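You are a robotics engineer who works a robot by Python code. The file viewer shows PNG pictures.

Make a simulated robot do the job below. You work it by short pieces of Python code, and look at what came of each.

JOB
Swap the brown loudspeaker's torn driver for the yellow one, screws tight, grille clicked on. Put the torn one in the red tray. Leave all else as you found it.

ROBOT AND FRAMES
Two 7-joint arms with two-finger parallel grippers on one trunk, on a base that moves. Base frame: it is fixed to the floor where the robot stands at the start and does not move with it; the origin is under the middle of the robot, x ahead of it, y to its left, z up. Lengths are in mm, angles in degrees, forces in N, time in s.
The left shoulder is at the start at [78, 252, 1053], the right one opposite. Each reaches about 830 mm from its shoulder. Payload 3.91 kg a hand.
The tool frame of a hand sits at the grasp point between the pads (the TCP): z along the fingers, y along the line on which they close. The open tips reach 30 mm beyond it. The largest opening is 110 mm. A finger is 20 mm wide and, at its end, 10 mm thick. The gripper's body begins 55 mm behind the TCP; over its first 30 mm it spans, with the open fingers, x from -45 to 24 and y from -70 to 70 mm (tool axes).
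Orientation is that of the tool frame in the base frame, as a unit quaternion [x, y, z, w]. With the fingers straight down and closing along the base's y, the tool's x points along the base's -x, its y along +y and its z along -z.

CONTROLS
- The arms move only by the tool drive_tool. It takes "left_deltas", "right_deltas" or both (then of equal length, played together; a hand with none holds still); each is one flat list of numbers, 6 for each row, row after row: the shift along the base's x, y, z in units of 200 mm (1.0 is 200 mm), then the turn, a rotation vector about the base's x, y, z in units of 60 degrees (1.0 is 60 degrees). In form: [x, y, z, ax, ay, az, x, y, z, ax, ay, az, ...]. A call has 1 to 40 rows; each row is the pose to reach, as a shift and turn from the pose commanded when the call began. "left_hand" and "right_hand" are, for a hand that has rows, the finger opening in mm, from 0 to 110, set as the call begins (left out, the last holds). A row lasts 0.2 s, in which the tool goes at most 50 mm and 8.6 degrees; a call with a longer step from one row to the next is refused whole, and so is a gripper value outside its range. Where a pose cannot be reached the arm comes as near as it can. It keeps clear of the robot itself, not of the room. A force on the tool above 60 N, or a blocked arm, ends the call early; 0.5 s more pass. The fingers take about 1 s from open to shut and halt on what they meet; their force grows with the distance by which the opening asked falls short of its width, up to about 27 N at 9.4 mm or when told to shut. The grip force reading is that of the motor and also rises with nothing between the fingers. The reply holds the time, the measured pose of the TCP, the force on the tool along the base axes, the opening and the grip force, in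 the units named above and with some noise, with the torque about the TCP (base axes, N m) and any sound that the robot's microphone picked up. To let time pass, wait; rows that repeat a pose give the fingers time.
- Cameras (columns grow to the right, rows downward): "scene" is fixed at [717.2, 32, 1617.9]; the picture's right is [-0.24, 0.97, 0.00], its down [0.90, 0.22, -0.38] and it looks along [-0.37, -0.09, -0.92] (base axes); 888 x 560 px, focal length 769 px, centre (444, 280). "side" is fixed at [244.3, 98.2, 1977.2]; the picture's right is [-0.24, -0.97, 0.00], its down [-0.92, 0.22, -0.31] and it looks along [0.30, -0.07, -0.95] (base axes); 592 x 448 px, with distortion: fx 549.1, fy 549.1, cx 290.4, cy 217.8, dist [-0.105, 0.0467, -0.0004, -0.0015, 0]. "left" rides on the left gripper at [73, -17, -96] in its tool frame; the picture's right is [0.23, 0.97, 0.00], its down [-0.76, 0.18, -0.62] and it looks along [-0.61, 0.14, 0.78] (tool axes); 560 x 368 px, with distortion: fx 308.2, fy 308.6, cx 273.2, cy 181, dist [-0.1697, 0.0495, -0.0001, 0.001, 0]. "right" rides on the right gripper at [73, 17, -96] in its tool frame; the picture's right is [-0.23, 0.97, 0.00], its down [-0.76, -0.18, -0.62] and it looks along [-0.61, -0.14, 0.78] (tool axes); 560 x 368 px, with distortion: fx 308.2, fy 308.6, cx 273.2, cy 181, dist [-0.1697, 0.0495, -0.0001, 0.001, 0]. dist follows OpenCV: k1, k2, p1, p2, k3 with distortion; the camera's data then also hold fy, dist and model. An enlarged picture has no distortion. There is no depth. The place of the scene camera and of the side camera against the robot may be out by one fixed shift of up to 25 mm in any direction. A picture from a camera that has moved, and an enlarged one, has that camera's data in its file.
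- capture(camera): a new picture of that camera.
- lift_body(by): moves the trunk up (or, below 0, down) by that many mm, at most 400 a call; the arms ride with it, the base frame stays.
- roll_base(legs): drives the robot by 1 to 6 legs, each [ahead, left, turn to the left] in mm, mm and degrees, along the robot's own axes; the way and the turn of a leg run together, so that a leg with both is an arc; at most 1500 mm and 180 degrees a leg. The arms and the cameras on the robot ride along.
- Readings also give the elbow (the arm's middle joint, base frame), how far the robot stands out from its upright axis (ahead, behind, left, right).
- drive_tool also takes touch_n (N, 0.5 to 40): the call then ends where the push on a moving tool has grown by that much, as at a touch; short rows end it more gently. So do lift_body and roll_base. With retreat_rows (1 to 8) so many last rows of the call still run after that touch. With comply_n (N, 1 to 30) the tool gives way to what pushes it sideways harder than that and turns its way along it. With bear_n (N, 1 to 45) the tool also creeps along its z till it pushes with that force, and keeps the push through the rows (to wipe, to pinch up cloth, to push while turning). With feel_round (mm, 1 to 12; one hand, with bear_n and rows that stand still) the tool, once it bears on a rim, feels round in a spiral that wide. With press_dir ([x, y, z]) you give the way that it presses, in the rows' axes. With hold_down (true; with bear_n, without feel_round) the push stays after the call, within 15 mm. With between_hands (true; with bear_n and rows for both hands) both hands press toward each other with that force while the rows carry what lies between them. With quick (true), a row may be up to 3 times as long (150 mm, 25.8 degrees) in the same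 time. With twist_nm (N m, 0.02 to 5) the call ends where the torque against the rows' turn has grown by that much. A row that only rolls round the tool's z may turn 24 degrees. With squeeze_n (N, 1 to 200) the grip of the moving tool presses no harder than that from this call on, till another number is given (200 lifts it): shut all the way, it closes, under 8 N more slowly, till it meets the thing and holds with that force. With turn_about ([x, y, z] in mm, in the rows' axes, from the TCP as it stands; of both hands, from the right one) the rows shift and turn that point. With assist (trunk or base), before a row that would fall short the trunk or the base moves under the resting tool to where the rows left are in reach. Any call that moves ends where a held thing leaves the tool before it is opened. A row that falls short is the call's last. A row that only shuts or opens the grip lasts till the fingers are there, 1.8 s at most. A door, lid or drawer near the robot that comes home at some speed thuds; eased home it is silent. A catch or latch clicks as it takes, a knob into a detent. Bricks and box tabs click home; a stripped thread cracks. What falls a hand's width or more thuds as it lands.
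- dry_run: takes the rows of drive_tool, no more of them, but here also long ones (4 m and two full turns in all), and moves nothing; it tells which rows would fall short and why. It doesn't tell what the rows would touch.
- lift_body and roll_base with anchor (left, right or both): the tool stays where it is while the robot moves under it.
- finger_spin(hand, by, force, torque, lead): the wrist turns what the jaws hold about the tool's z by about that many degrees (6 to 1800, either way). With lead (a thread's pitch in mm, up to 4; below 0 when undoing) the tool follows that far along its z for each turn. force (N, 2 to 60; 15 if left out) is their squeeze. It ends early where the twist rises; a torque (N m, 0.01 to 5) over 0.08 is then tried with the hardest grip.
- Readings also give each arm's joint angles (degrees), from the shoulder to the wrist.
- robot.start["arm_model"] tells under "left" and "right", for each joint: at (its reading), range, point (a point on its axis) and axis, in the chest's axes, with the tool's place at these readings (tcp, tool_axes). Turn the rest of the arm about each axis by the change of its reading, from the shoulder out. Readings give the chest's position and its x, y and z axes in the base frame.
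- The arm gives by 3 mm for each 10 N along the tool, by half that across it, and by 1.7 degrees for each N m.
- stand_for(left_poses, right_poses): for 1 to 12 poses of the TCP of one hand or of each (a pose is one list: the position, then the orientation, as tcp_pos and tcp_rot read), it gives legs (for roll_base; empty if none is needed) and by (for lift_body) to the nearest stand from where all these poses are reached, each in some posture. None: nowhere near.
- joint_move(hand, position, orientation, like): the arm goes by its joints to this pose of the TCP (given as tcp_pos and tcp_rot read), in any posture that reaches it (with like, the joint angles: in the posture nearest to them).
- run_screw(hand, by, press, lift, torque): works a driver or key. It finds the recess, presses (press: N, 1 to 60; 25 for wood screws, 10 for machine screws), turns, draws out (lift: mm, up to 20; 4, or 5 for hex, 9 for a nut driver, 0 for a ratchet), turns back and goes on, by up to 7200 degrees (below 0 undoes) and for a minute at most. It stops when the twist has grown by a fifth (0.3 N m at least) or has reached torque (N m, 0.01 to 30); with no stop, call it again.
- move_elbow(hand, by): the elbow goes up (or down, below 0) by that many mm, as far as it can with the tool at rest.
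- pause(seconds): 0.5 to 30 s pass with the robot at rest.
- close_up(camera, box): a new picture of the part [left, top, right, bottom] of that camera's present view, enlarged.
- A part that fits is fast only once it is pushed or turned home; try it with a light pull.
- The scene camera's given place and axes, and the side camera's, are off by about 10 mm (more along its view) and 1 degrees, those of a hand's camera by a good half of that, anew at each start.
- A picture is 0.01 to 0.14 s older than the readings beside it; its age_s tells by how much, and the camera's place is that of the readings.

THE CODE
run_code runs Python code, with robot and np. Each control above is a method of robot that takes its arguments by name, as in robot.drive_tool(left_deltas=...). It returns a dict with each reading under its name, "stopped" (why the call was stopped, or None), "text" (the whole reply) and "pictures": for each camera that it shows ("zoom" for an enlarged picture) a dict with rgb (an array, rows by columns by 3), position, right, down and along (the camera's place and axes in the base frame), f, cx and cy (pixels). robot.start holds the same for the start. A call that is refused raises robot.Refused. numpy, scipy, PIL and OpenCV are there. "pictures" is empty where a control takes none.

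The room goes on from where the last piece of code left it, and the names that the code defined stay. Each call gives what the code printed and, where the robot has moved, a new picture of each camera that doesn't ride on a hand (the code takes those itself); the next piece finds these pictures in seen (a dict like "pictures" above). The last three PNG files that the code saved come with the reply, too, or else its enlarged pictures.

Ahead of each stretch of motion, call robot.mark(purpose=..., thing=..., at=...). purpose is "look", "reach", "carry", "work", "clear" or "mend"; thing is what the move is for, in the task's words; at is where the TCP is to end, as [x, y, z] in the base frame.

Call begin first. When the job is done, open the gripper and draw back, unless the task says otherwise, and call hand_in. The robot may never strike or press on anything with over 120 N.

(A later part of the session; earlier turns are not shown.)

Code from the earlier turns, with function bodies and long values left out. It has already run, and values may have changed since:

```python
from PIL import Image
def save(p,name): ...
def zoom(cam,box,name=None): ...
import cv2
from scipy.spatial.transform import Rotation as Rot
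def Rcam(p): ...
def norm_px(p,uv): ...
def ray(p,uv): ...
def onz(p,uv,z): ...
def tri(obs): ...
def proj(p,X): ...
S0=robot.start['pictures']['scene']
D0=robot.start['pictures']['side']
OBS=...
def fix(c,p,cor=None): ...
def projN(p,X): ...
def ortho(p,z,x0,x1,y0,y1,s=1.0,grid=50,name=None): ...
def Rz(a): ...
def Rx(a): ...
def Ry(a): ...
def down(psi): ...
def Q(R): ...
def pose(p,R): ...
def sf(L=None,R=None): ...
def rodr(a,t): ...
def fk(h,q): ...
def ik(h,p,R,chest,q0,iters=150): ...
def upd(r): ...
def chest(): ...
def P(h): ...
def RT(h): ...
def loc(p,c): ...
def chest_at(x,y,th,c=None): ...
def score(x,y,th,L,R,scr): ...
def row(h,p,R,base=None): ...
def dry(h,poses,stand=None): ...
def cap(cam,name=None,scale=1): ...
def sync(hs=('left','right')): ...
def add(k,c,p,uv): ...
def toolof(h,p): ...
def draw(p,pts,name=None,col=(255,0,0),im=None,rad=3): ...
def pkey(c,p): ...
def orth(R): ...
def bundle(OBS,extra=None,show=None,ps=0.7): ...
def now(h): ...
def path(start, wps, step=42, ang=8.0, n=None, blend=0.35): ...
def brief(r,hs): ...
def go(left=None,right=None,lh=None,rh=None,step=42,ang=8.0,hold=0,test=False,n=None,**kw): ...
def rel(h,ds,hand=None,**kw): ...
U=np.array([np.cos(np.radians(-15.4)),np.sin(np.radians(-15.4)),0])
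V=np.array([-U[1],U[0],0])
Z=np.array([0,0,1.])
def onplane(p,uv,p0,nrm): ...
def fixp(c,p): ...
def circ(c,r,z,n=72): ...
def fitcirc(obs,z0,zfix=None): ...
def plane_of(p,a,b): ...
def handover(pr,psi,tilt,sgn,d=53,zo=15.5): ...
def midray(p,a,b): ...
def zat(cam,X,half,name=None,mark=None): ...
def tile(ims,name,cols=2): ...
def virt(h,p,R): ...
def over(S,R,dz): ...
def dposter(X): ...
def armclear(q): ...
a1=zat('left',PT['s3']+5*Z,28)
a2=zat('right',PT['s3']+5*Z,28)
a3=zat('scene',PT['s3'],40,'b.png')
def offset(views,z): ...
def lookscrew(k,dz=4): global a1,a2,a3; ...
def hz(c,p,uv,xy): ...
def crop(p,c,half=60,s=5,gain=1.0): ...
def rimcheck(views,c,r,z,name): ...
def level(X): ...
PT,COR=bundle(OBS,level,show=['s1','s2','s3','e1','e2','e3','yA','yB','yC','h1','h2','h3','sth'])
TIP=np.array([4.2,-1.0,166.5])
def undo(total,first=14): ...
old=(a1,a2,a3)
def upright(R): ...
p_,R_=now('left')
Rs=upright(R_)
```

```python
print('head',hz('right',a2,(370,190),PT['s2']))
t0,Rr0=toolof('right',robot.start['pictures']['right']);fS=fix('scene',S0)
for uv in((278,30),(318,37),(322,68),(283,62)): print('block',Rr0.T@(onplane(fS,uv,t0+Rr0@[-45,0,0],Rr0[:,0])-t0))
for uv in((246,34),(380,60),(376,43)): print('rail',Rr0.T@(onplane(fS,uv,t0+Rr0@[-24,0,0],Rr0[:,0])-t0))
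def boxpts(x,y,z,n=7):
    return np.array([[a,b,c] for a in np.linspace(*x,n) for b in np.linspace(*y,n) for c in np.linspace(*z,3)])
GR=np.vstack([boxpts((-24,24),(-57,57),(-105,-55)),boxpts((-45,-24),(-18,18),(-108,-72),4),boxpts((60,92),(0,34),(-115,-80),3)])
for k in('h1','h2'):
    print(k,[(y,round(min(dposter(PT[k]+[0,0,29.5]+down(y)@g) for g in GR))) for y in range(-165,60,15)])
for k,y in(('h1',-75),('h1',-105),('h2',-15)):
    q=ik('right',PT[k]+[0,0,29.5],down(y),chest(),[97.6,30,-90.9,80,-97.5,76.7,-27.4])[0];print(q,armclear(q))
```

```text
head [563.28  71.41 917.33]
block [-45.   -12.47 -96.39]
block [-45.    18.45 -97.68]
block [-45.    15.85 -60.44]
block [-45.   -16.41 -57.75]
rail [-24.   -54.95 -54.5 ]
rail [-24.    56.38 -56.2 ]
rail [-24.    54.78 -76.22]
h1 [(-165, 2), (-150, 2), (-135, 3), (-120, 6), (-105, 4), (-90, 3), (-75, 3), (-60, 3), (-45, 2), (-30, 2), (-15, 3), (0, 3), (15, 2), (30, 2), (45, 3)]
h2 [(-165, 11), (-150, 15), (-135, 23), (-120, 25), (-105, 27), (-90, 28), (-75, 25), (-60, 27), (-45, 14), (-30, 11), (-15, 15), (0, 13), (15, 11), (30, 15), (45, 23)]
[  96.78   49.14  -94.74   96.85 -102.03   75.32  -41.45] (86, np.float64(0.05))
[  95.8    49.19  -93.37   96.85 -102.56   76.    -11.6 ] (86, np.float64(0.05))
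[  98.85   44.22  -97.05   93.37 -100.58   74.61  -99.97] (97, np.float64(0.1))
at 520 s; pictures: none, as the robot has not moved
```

```python
PT,COR=bundle(OBS,level,show=['s1','s2','s3','e1','e2','e3','yA','yB','yC','h1','h2','h3','sth'],ps=0.9)
C=(PT['e1']+PT['e2']+PT['e3'])/3;print(C)
p_,R_=now('left')
TZ=29.5
Rp1=down(-15.6);off1=np.array([3.5,0,TZ])
t1=np.array([*PT['e1'][:2],927])-Rp1@off1
robot.mark(purpose='reach',thing='screw',at=list(t1+[0,0,-16]))
pr_,Rr_=now('right')
go(left=[(p_+[0,0,22],R_),([575,215,1105],down(170)),([585,230,1105],down(200))],right=[(pr_+[40,40,-40],down(5)),(t1+[0,-5,30],Rp1),(t1,Rp1)],rh=20,step=36)
b1=zat('right',PT['e1']+10*Z,45);b2=zat('left',PT['e1']+10*Z,30);tile([b1,b2,cap('right'),cap('left')],'a.png')
```

```text
yA [ 457.81 -186.83  843.  ] sd [0.63 0.64 1.2 ] res [0.39 0.78 0.37]
yB [ 514.61 -267.3   842.99] sd [0.65 0.76 1.23] res [0.12 0.45 0.21 0.56]
yC [ 555.68 -177.77  842.99] sd [0.52 0.57 1.18] res [0.16 0.6  0.49 0.9  0.15]
s1 [632.47   1.68 911.7 ] sd [0.37 0.39 0.9 ] res [0.09 0.87 0.24 0.98 0.39 0.27]
s2 [563.63  71.58 911.84] sd [0.41 0.43 0.91] res [0.69 0.74 0.94 0.42 0.06 0.23]
s3 [537.73 -22.79 911.58] sd [0.42 0.43 0.91] res [1.27 0.83 1.11 1.23]
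h1 [ 707.65 -215.76  814.41] sd [0.72 0.73 1.46] res [0.17 0.39 0.24]
h2 [ 715.47 -186.94  814.41] sd [0.7  0.68 1.47] res [0.23 0.4  0.31]
h3 [ 723.48 -158.01  814.42] sd [0.68 0.62 1.47] res [0.09 0.39 0.35]
sth [759.63 -85.27 801.18] sd [0.61 0.54 1.4 ] res [0.45 0.1  0.11 0.72]
e1 [632.57   1.79 907.23] sd [0.41 0.4  0.99] res [1.14 0.11 1.16]
e2 [563.29  71.99 907.25] sd [0.5  0.45 1.  ] res [0.43 0.46]
e3 [537.35 -22.94 907.34] sd [0.41 0.39 1.01] res [0.33 0.33 0.15 0.15 0.07]
[[ 5.2   7.89 30.28 -0.96  0.21  0.16]
 [-4.65  8.62 19.32  0.47  0.1  -0.24]
 [-4.6  -8.36  6.11  0.11 -0.19  0.41]
 [-2.35  0.17 -8.54  0.3   0.11  0.06]] [ -1.62   4.37 -20.15   9.62   0.34  29.23]
pose offs max [1.43 1.22 0.94 0.09 0.07 0.02] cost 36.0029461465981
[577.73  16.94 907.27]
t=523.0 stopped=None
 left pos [584.3, 231.8, 1106.8] cam [ 584.15  232.95 1105.63] F [0.5, 0.6, -0.6] T [0.0, -0.01, -0.02] open 29.1 grip 26.6 q [125.8, 40.0, -88.9, 101.5, -77.4, 97.6, 68.1]
 right pos [635.6, -2.9, 956.1] cam [635.66  -0.28 955.19] F [-0.2, -0.9, 0.0] T [0.04, 0.01, 0.05] open 20.4 grip 0.1 q [99.5, 20.1, -80.6, 96.4, -101.4, 96.6, -76.0]
 # left joints allow a turn about the tool's z of: [240.0, -100.0]
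 # right joints allow a turn about the tool's z of: [250.0, -90.0]
at 523 s; pictures: scene, side, a.png
```

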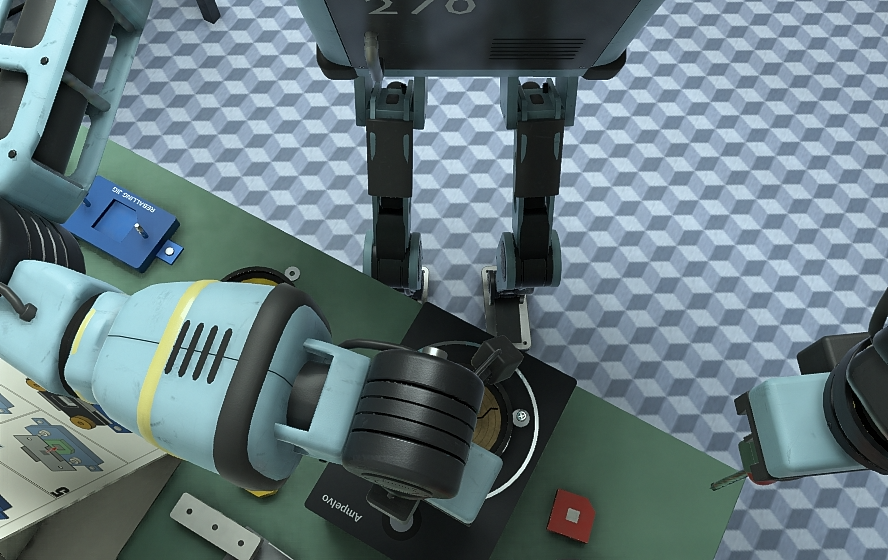

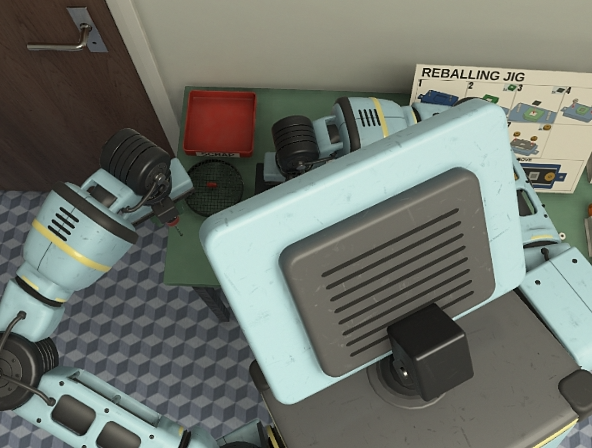

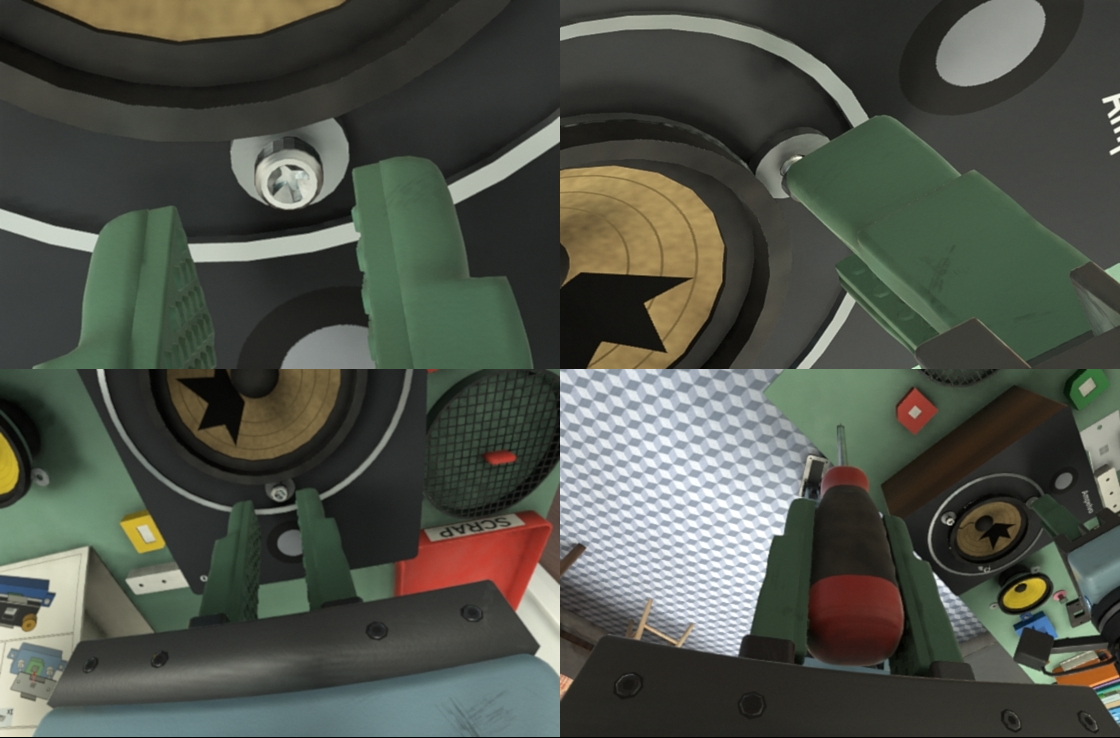

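```python
def intool(h,p,uv,z):
    t,R=toolof(h,p);X=onz(fix(h,p),uv,z);return R.T@(X-t),X
print(intool('right',b1,(290,185),915.7),intool('right',b1,(290,150),907.3),'rim',intool('right',b1,(280,132),915.2))
t,R=now('right');print('tips',[proj(fix('right',b1),t+R@[9.6,y,29.3]) for y in(-10.3,10.3)])
b3=zoom('right',[0,130,230,300],'a.png')
b4=zoom('right',[130,0,430,200]);draw(fix('right',b4),circ(C,49.1,915.2),'b.png',rad=1)
draw(fix('left',b2),[t+R@[x,y,29.3] for x in(-9.6,9.6) for y in(-10.3,10.3,17)],'c.png')
```

```text
(array([ 3.86,  2.44, 39.44]), array([632.91,   2.82, 915.7 ])) (array([ 4.58,  2.75, 47.83]), array([632.37,   3.26, 907.3 ])) rim (array([11.2 ,  2.74, 39.87]), array([625.92,   5.07, 915.2 ]))
tips [array([179.02, 204.82]), array([345.91, 170.31])]
at 523 s; pictures: a.png, b.png, c.png
```

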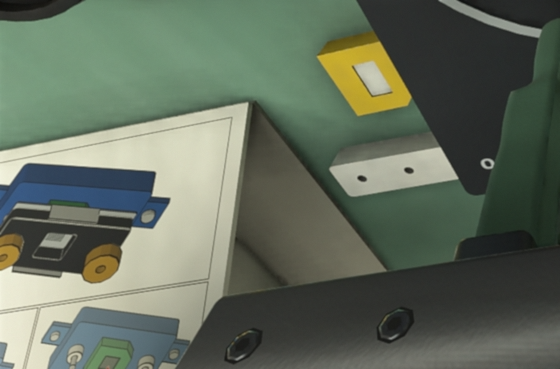

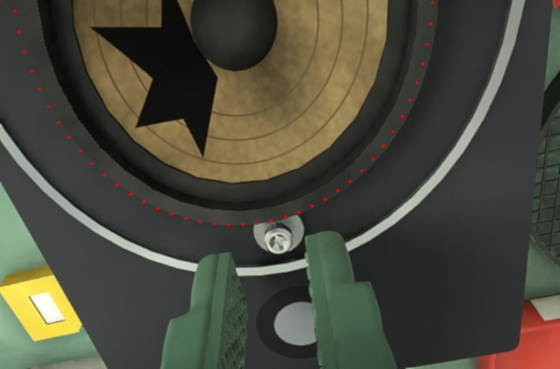

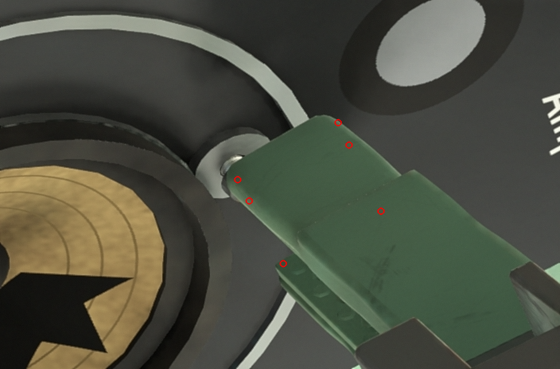

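```python
def trel(h,ds,**kw):
    R=now(h)[1];return rel(h,[R@np.array(d,float) for d in ds],**kw)
r=trel('right',[[0,2.2,5],[0,2.3,9],[0,2.3,12.5],[0,2.3,15]],touch_n=3)
b1=zat('right',PT['e1']+8*Z,40);b2=zat('left',PT['e1']+10*Z,30)
if not r['stopped']:
    r=rel('right',[[0,0,0]],hand=0,squeeze_n=14)
b5=zat('right',PT['e1']+8*Z,40);b6=zat('left',PT['e1']+10*Z,30);tile([b1,b2,b5,b6],'a.png')
K1=now('right');K1r=P('right')
```

```text
t=524.3 stopped=None
 right pos [636.1, 0.4, 939.4] cam [635.95   0.78 940.01] F [0.0, -0.1, -0.7] T [0.02, 0.01, -0.01] open 20.4 grip 0.1 q [98.3, 19.7, -81.6, 95.4, -102.7, 95.2, -76.5]
 # right joints allow a turn about the tool's z of: [250.0, -90.0]
t=525.4 stopped=None
 right pos [636.1, 0.4, 939.7] cam [635.94   0.79 940.41] F [-0.8, -0.8, -0.1] T [-0.01, -0.03, -0.02] open 8.1 grip 20.1 q [98.4, 19.7, -81.6, 95.4, -102.7, 95.2, -76.5]
 # left_mean force: [0.03, 0.08, -0.6]
 # right_mean force: [-0.11, -0.7, 0.02]
 # right joints allow a turn about the tool's z of: [250.0, -90.0]
at 525 s; pictures: scene, side, a.png
```

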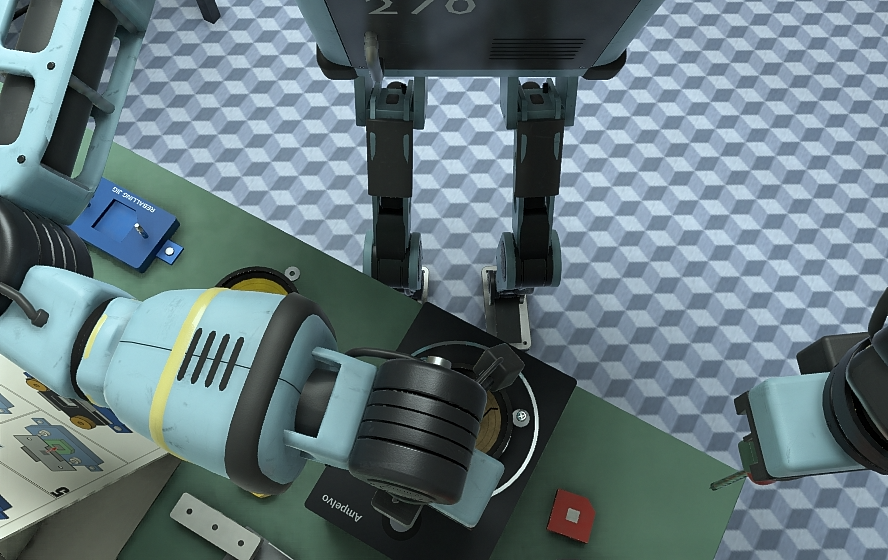

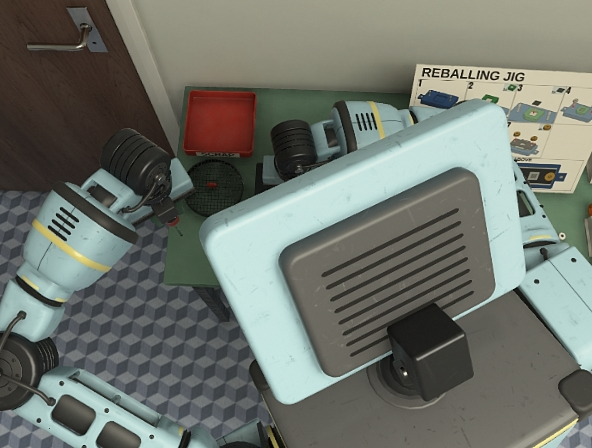

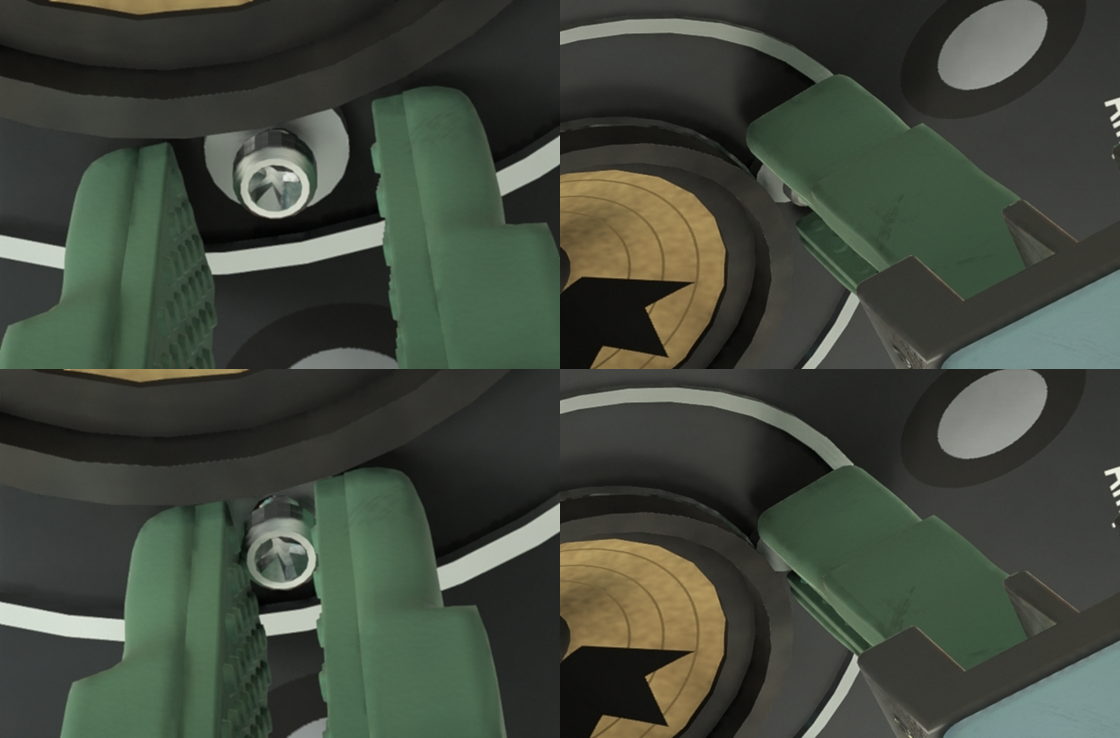

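```python
print(intool('right',b5,(281,190),915.7),intool('right',b1,(275,188),915.7))
robot.mark(purpose='carry',thing='screw',at=list(PT['h3']+[3.4,-1,30]))
r=rel('right',[[0,0,2],[0,0,5],[0,0,10],[0,0,15],[0,0,20],[0,0,25]],touch_n=5)
b7=zat('right',PT['e1']+22*Z,40);b8=zat('left',PT['e1']+18*Z,30);tile([b7,b8],'a.png')
```

```text
(array([ 3.92,  0.06, 24.67]), array([632.37,   1.76, 915.7 ])) (array([ 4.53, -0.45, 24.28]), array([631.65,   1.42, 915.7 ]))
t=527.0 stopped=None
 right pos [636.9, -0.3, 965.7] cam [638.18   0.9  965.46] F [-0.7, 0.3, 0.1] T [0.01, 0.0, 0.03] open 8.1 grip 19.9 q [100.5, 19.7, -80.0, 95.9, -100.5, 97.4, -76.1]
 # right joints allow a turn about the tool's z of: [250.0, -90.0]
at 527 s; pictures: scene, side, a.png
```

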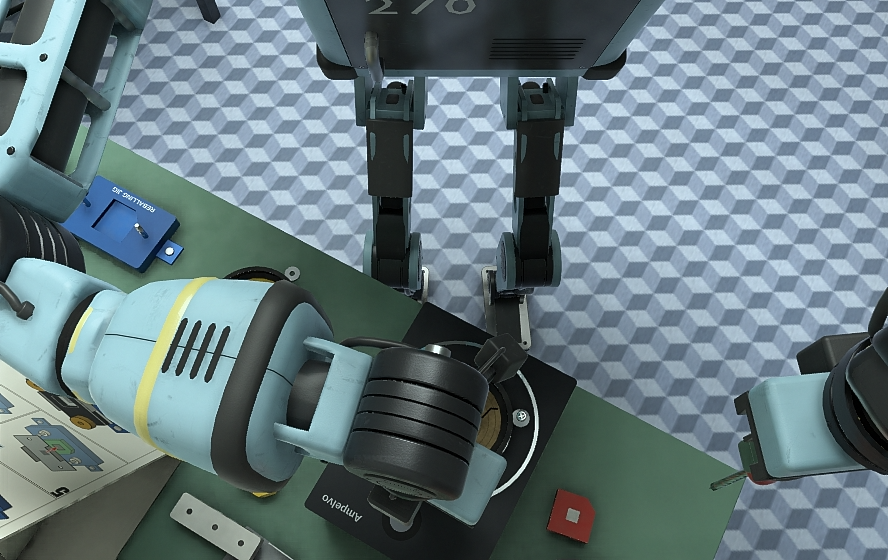

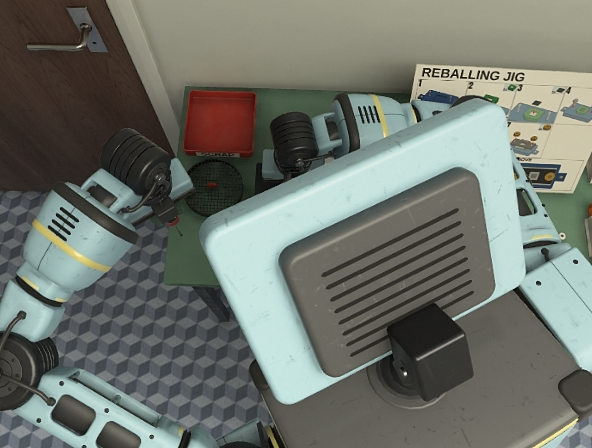

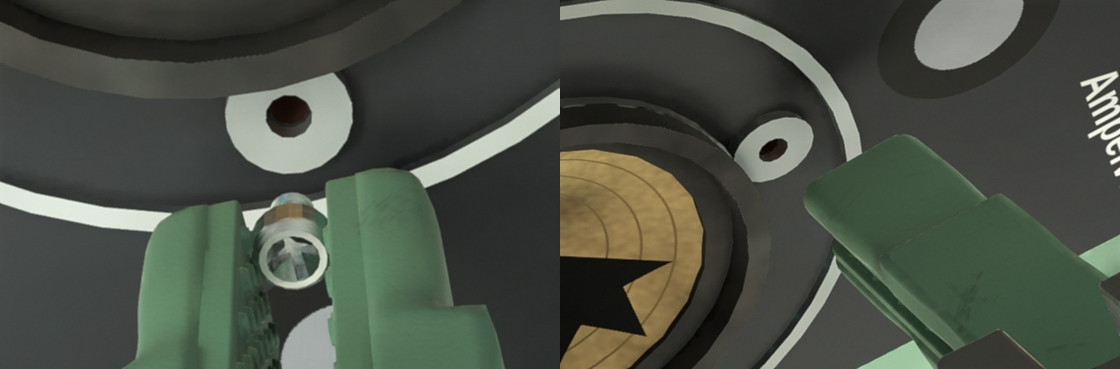

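```python
add('e1','right',b7,(288.5,116));add('e1','left',b8,(213,150))
SC=np.array([3.9,0,36.4])
t3=PT['h3']+[0,0,8]-Rp1@SC
go(right=[([t3[0]-5,t3[1]+5,965],Rp1),(t3+[0,0,25],Rp1),(t3,Rp1)],step=36)
def look(name='a.png',c=(4,0,36),half=36):
    t,R=now('right');z=zat('right',t+R@np.array(c,float),half)
    im=cv2.resize((255*(z['rgb']/255.)**0.8).astype(np.uint8),None,fx=2,fy=2,interpolation=cv2.INTER_CUBIC)
    Image.fromarray(im).save(name);q=dict(z);q['rgb']=im;q['f']=z['f']*2;q['cx']=z['cx']*2;q['cy']=z['cy']*2
    if 'fy' in q:q['fy']=z['fy']*2
    return q
c1=look();c2=cap('right','b.png',1.5)
```

```text
t=529.3 stopped=None
 right pos [725.8, -159.2, 859.0] cam [ 726.82 -158.72  857.87] F [0.7, -0.8, 0.6] T [0.02, -0.04, -0.01] open 8.1 grip 19.7 q [91.3, 39.8, -82.7, 90.1, -105.7, 84.3, -100.6]
 # right joints allow a turn about the tool's z of: [280.0, -70.0]
at 529 s; pictures: scene, side, a.png, b.png
```

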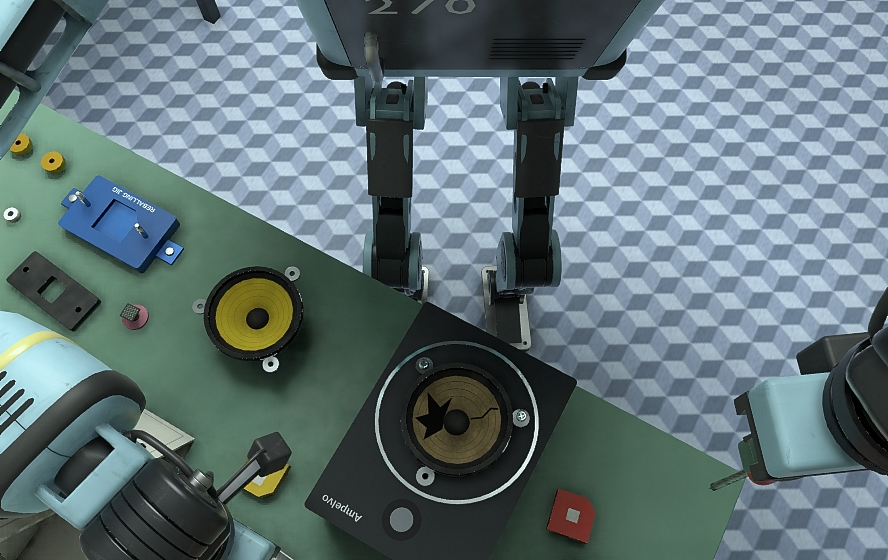

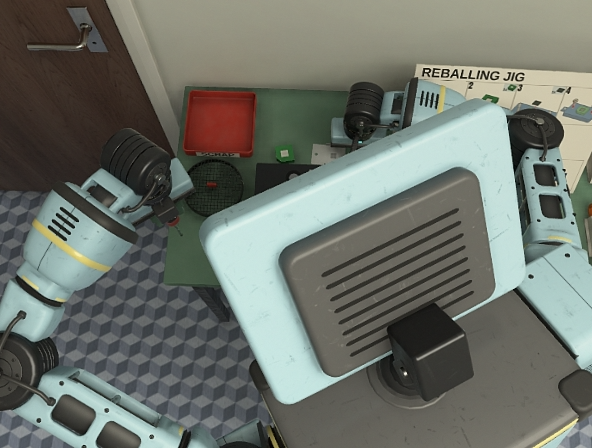

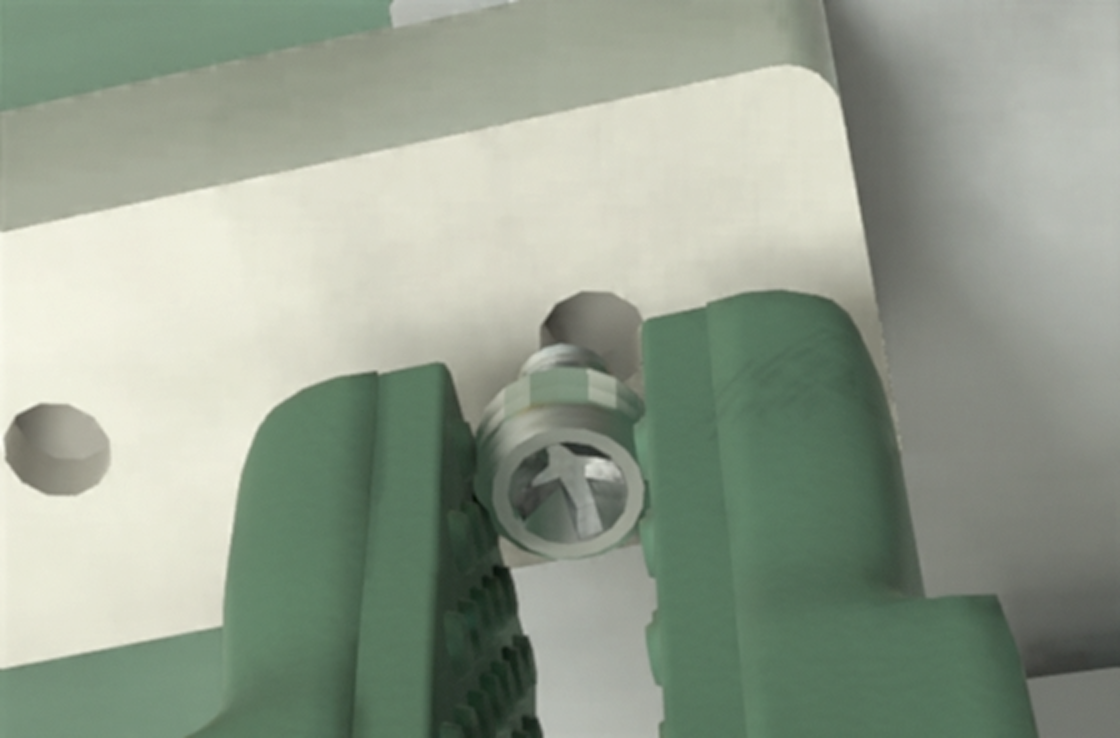

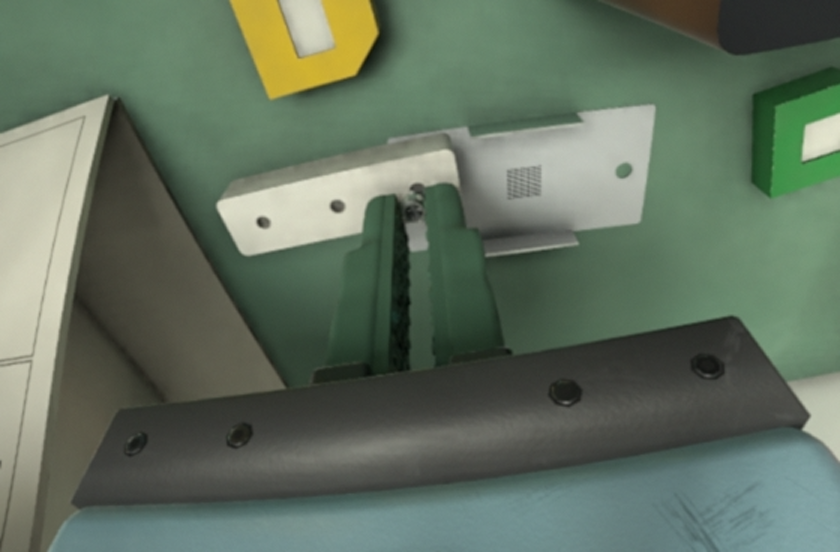

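```python
add('h3','right',c1,(594,341));add('h2','right',c1,(57.5,449));add('h1','right',c2,(263.5/1.5,222/1.5));add('sth','right',c2,(624/1.5,170.5/1.5))
add('h1','right',b3,(362,178.5));add('h2','right',b3,(409,170.5))
PT,COR=bundle(OBS,level,show=['e1','e2','e3','yA','yB','yC','h1','h2','h3','sth'],ps=0.9)
def tcam(p,h='right'):
    t,R=toolof(h,p);f=fix(h,p);q=dict(f);q['position']=R.T@(f['position']-t)
    for k in('right','down','along'):q[k]=R.T@f[k]
    return q
def screwfit(p,head,z=24.5,ax=(0,0,1),name=None,hole=None):
    q=tcam(p);top=onz(q,head,z);ax=np.array(ax,float);ax/=np.linalg.norm(ax)
    e1=np.cross([0,1,0],ax);e1/=np.linalg.norm(e1);e2=np.cross(ax,e1);im=p['rgb'].copy()
    for s,r,col in((0,3.45,(255,0,0)),(4,4.4,(0,0,255)),(12,2.4,(255,0,255))):
        im=draw(q,[top+s*ax+r*(np.cos(a)*e1+np.sin(a)*e2) for a in np.linspace(0,6.28,36)],None,col,im,1)
    if name:Image.fromarray(im).save(name)
    return top,top+12*ax
print(screwfit(c1,(568,492),name='a.png'));print(intool('right',c1,(594,341),PT['h3'][2]))
q=tcam(c1)
for z in(42,43,44,45):print(z,np.linalg.norm(onz(q,(594,341),z)-onz(q,(57.5,449),z)))
c3=zoom('right',[0,40,200,330],'b.png')
```

```text
yA [ 457.99 -186.89  843.17] sd [0.6  0.61 1.13] res [0.39 0.79 0.45]
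yB [ 514.9  -267.39  843.16] sd [0.6  0.71 1.15] res [0.16 0.48 0.28 0.59]
yC [ 555.93 -177.76  843.17] sd [0.49 0.53 1.11] res [0.14 0.6  0.44 0.87 0.21]
h1 [ 708.02 -215.68  814.63] sd [0.62 0.66 1.24] res [0.4  0.34 0.26 0.55 0.32]
h2 [ 715.92 -186.76  814.61] sd [0.6  0.61 1.25] res [0.11 0.61 0.36 0.27 0.27]
h3 [ 723.94 -157.84  814.67] sd [0.6  0.52 1.25] res [0.21 0.58 0.15 0.33]
sth [760.07 -85.21 801.18] sd [0.58 0.47 1.26] res [0.28 0.19 0.2  0.71 0.72]
e1 [632.76   2.   907.26] sd [0.37 0.36 0.9 ] res [1.09 0.03 1.25 0.21 0.25]
e2 [563.32  72.21 907.27] sd [0.46 0.41 0.92] res [0.47 0.51]
e3 [537.4  -22.86 907.36] sd [0.39 0.38 0.93] res [0.35 0.35 0.19 0.17 0.06]
[[ 5.21  7.7  29.34 -0.97  0.21  0.12]
 [-4.68  9.32 18.39  0.51  0.1  -0.28]
 [-4.87 -8.41  5.58  0.08 -0.1   0.39]
 [-2.4   0.11 -9.16  0.28  0.13  0.03]] [ -2.01   4.48 -19.74   9.66   0.56  29.27]
pose offs max [1.58 1.13 0.94 0.08 0.07 0.02] cost 40.10968649580617
(array([ 4.08,  0.1 , 24.5 ]), array([ 4.08,  0.1 , 36.5 ]))
(array([ 1.85,  1.16, 43.2 ]), array([ 725.24, -157.27,  814.67]))
42 29.618342731182768
43 29.822273347299838
44 30.026203963416908
45 30.230134579533974
at 529 s; pictures: a.png, b.png
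```

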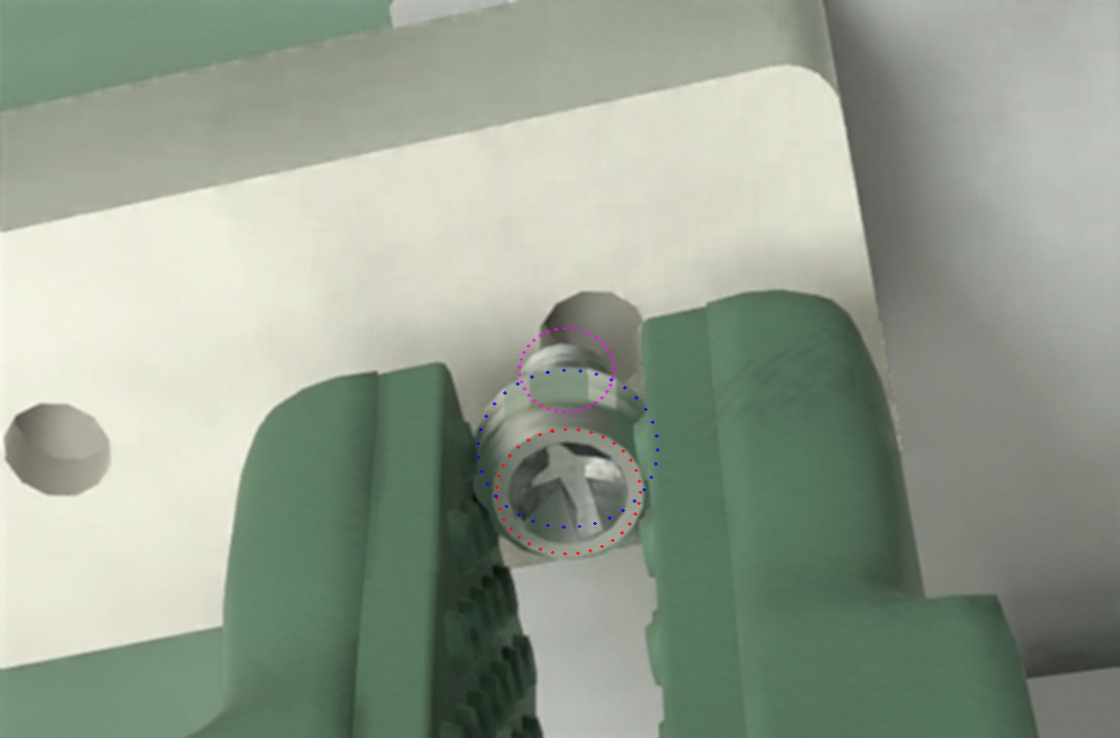

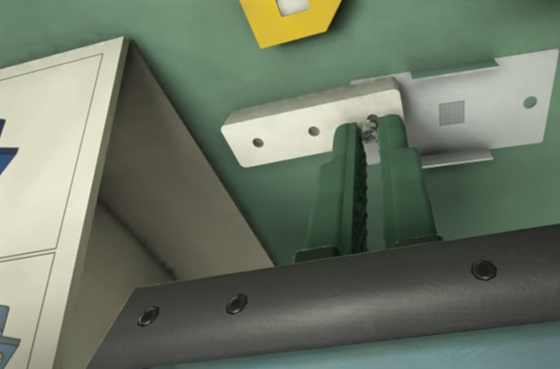

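```python
z0=P('right')[2]
r=trel('right',[[-2.4,1.25,z] for z in(2.5,4.5,6,7.2,8.4,9.6,10.8,12,13.2,14.4)],touch_n=1.5)
print('sank',z0-P('right')[2]);c1=look()
```

```text
t=531.9 stopped=stopped in row 10 (right hand): the force on the tool changed by as much as was asked; the commanded pose now lies on the row's line, as far along as the tool got
 right pos [728.0, -158.8, 847.3] cam [ 727.77 -157.4   846.73] F [0.6, -0.6, 0.7] T [-0.02, 0.01, -0.02] open 8.1 grip 19.7 q [90.4, 38.9, -83.1, 88.2, -106.4, 83.1, -101.4]
 # right joints allow a turn about the tool's z of: [300.0, -70.0]
 # stopped in row 10 (right hand): the force on the tool changed by as much as was asked; the commanded pose now lies on the row's line, as far along as the tool got
sank 11.700000000000045
at 532 s; pictures: scene, side, a.png
```

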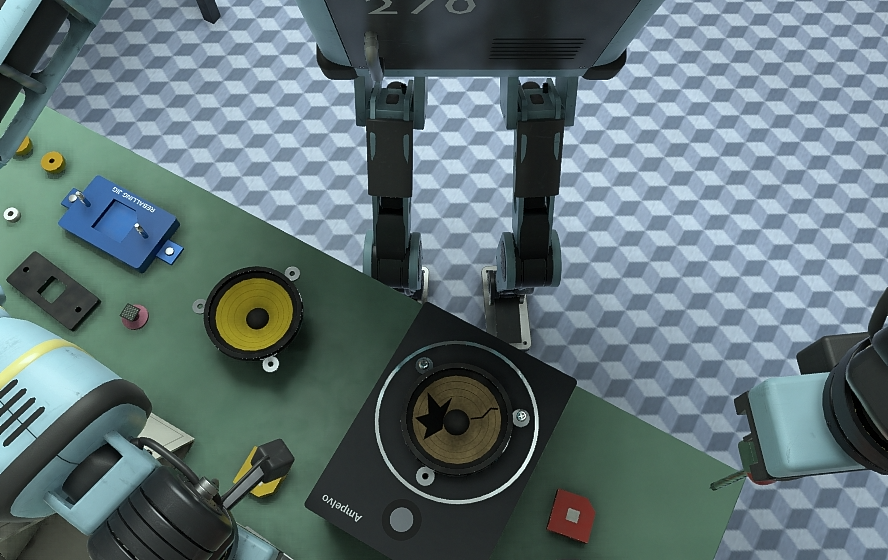

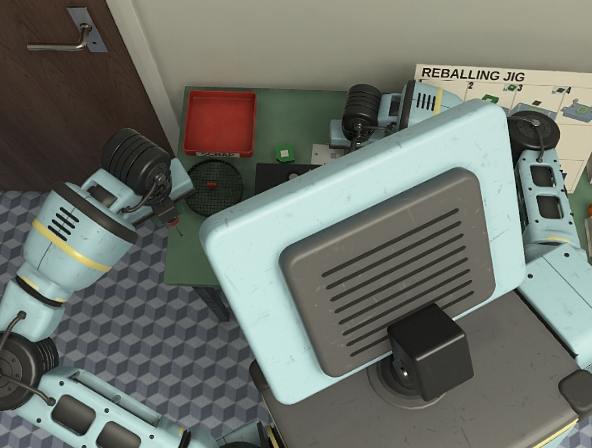

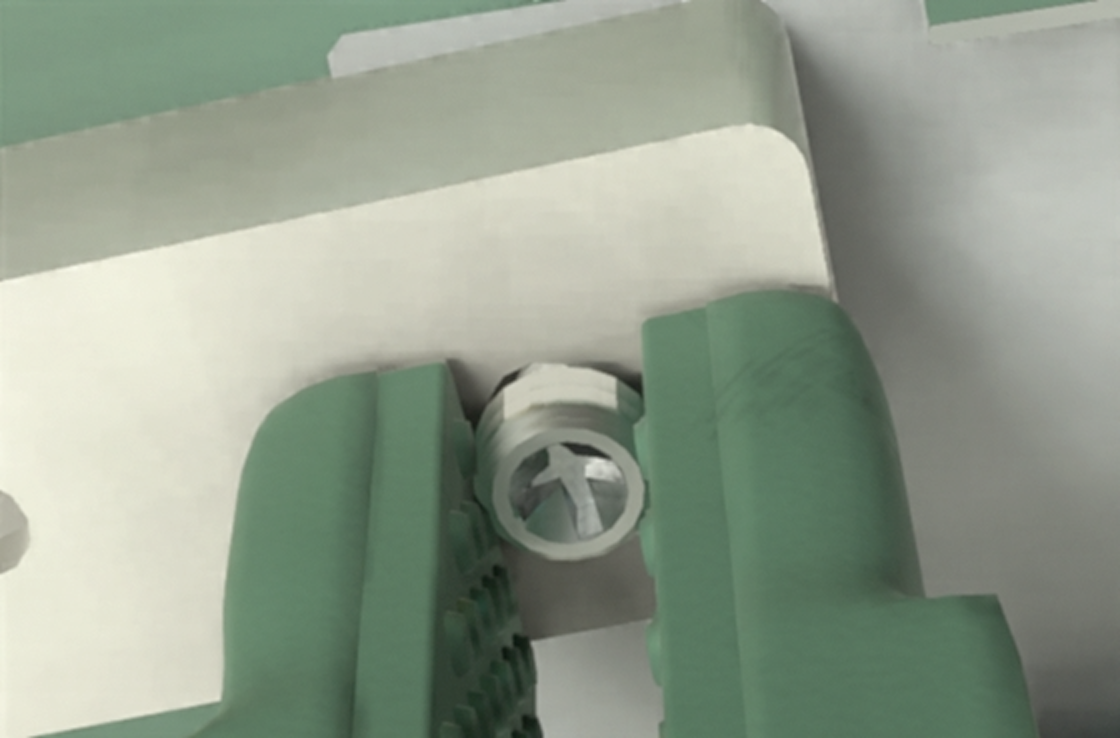

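```python
B3=now('right')
planes=[plane_of(fixp('right',c3),(128,39),(62,369)),plane_of(fixp('right',b3),(253,101),(226,296)),plane_of(fix('scene',S0),(193,441),(0,540)),plane_of(fix('side',D0),(395,185),(416,65))]
for z in(810,900,950):
    A=np.array([n[:2] for o,n in planes]);b=np.array([n@o-n[2]*z for o,n in planes]);x=np.linalg.lstsq(A,b,rcond=None)[0];X=np.r_[x,z]
    print(X,(X-PT['h1'])@U,(X-PT['h1'])@V,A@x-b)
robot.mark(purpose='clear',thing='screw',at=list(B3[0]+[0,0,15]))
rel('right',[[0,0,0],[0,0,0],[0,0,5],[0,0,15]],hand=18)
c4=look('a.png',(4,0,45))
Rp2=down(-75.4);off2=np.array([-3.8,0,TZ]);t2=np.array([*PT['e2'][:2],927])-Rp2@off2
robot.mark(purpose='reach',thing='screw',at=list(t2+[0,0,-16]))
go(right=[([725,-155,985],down(-25)),(t2+[0,0,30],Rp2),(t2,Rp2)],step=40)
c1=look('b.png',(-4,0,40),42)
```

```text
[ 645.95 -241.1   810.  ] -53.08784761218972 -40.99814795674582 [-0.21  0.07  0.22 -0.1 ]
[ 696. -255.  900.] -1.1485068047163352 -41.1101358202267 [ 0.44 -0.3  -0.29  0.17]
[ 723.8  -262.73  950.  ] 27.706682532769218 -41.172351299938434 [ 0.8  -0.5  -0.57  0.31]
t=533.4 stopped=None
 right pos [729.9, -158.7, 861.3] cam [ 728.17 -156.74  861.37] F [0.4, -0.5, -0.7] T [0.01, 0.01, -0.03] open 18.1 grip 0.0 q [91.6, 39.3, -82.5, 89.1, -105.5, 84.6, -101.1]
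 # right joints allow a turn about the tool's z of: [290.0, -70.0]
t=536.4 stopped=None
 right pos [561.0, 74.5, 955.8] cam [561.46  74.59 956.07] F [0.1, -0.3, -0.6] T [0.03, 0.01, -0.03] open 18.1 grip 0.1 q [100.4, 7.6, -83.7, 95.8, -100.8, 95.5, -3.8]
 # right joints allow a turn about the tool's z of: [180.0, -170.0]
at 536 s; pictures: scene, side, a.png, b.png
```

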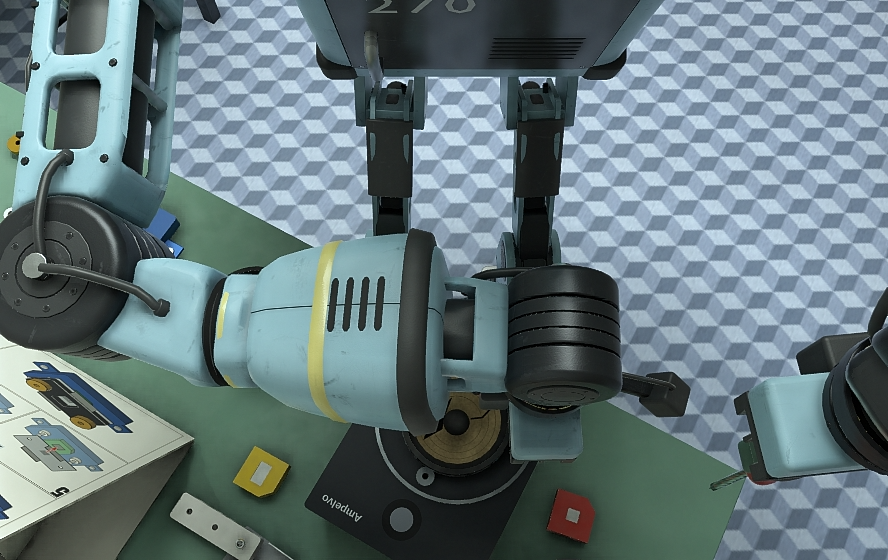

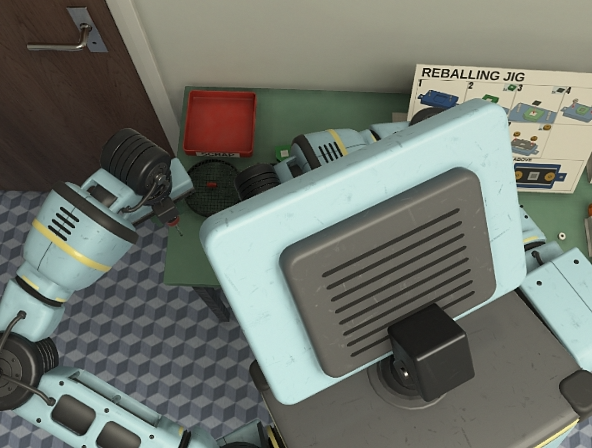

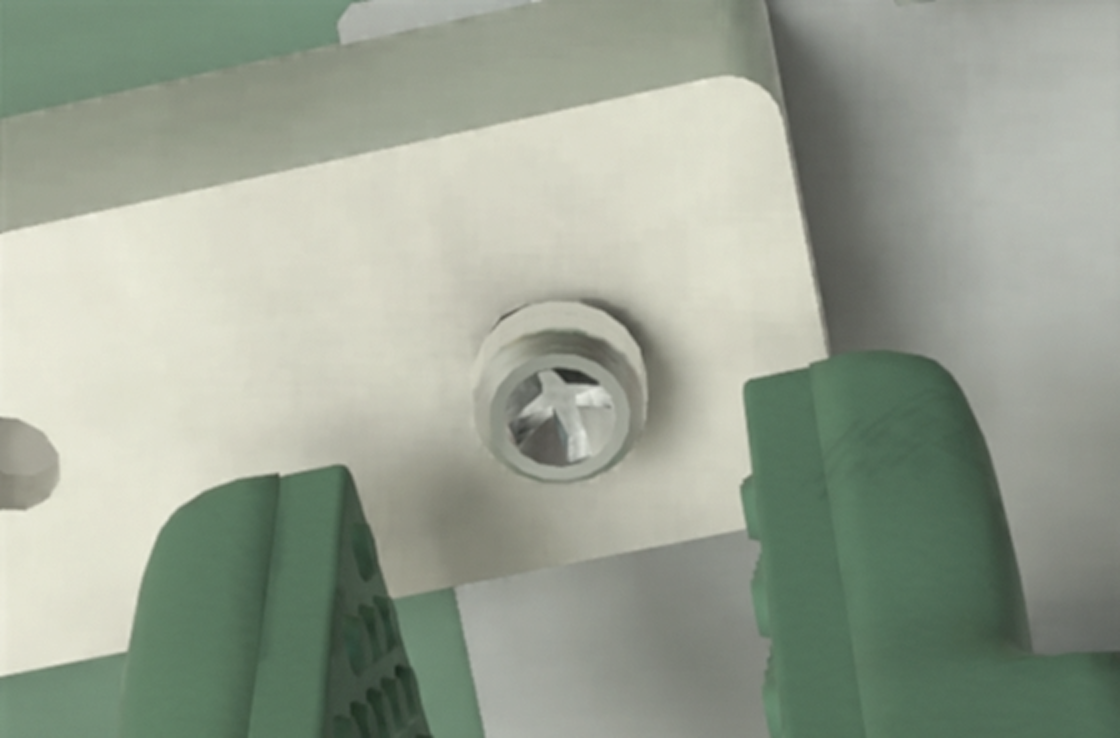

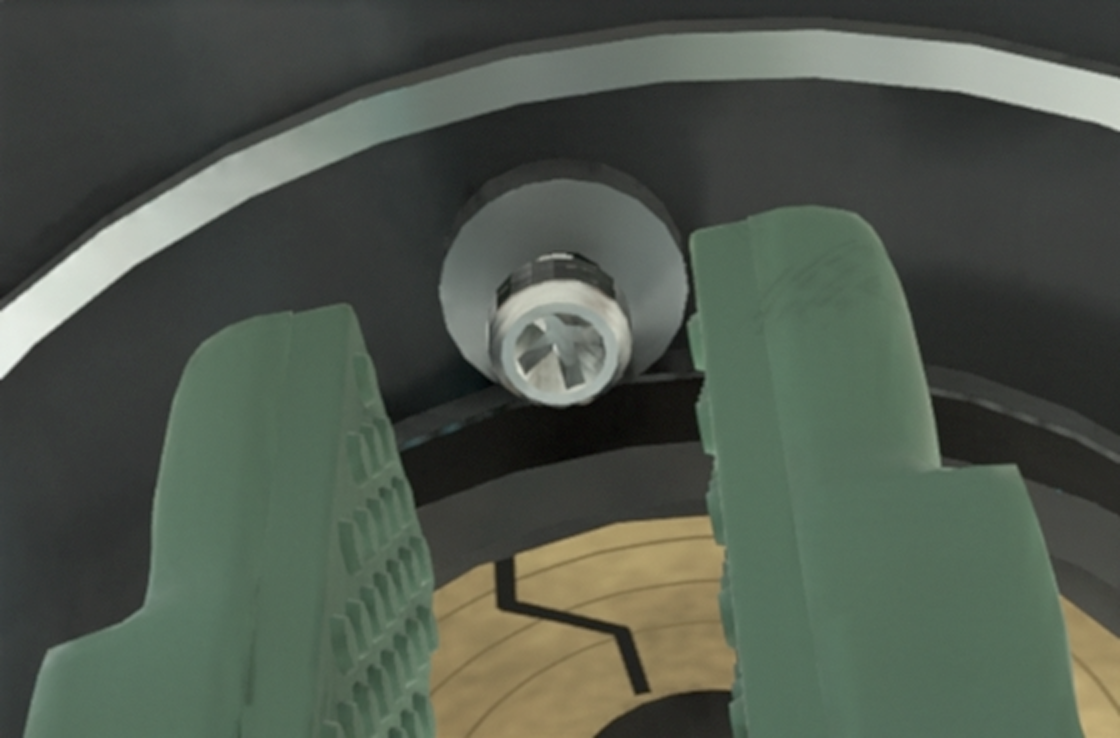

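```python
hd=intool('right',c1,(560,353),915.7);er=intool('right',c1,(565,287),907.3);rm=intool('right',c1,(590,450),915.2);print(hd,er,rm)
add('e2','right',c1,(565,287))
def pickscrew(dx,dy,dz,to):
    r=trel('right',[[dx,dy,dz*f] for f in(.33,.6,.83,1)],touch_n=3)
    if r['stopped']: raise RuntimeError('touched')
    r=rel('right',[[0,0,0]],hand=0,squeeze_n=14)
    if not 6.5<r['right_opening']<9.5: raise RuntimeError('grip')
    K=now('right')
    robot.mark(purpose='carry',thing='screw',at=[float(x) for x in to])
    r=rel('right',[[0,0,2],[0,0,5],[0,0,10],[0,0,15],[0,0,20]],touch_n=5)
    return K
K2=pickscrew(rm[0][0]+11.3,hd[0][1],hd[0][2]-24.4,PT['h2']+[0,4,32])
c1=look('a.png',(-4,0,40),42)
```

```text
(array([-2.34,  0.02, 40.36]), array([562.12,  72.51, 915.7 ])) (array([-2.41,  0.45, 48.76]), array([562.56,  72.59, 907.3 ])) (array([-9.96,  0.32, 40.83]), array([564.32,  65.21, 915.2 ]))
t=537.5 stopped=None
 right pos [562.0, 74.2, 939.7] cam [561.58  76.15 940.4 ] F [-0.4, -0.1, -0.7] T [0.0, -0.01, 0.02] open 18.1 grip 0.1 q [99.1, 7.5, -84.9, 95.2, -102.2, 94.2, -4.3]
 # right joints allow a turn about the tool's z of: [180.0, -170.0]
t=538.5 stopped=None
 right pos [562.1, 74.1, 939.6] cam [561.66  76.05 940.31] F [-0.5, -0.6, 0.4] T [-0.03, -0.03, 0.01] open 8.1 grip 17.2 q [99.1, 7.5, -84.9, 95.1, -102.2, 94.2, -4.3]
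 # left_mean force: [0.08, -0.18, -0.58]
 # right_mean force: [0.09, 0.13, -0.03]
 # right joints allow a turn about the tool's z of: [180.0, -170.0]
t=540.0 stopped=None
 right pos [563.0, 74.2, 962.2] cam [560.96  74.96 960.78] F [0.6, 0.5, 0.2] T [0.04, 0.01, -0.01] open 8.1 grip 18.4 q [100.8, 7.5, -83.4, 95.6, -100.4, 95.9, -3.9]
 # right joints allow a turn about the tool's z of: [180.0, -170.0]
at 540 s; pictures: scene, side, a.png
```

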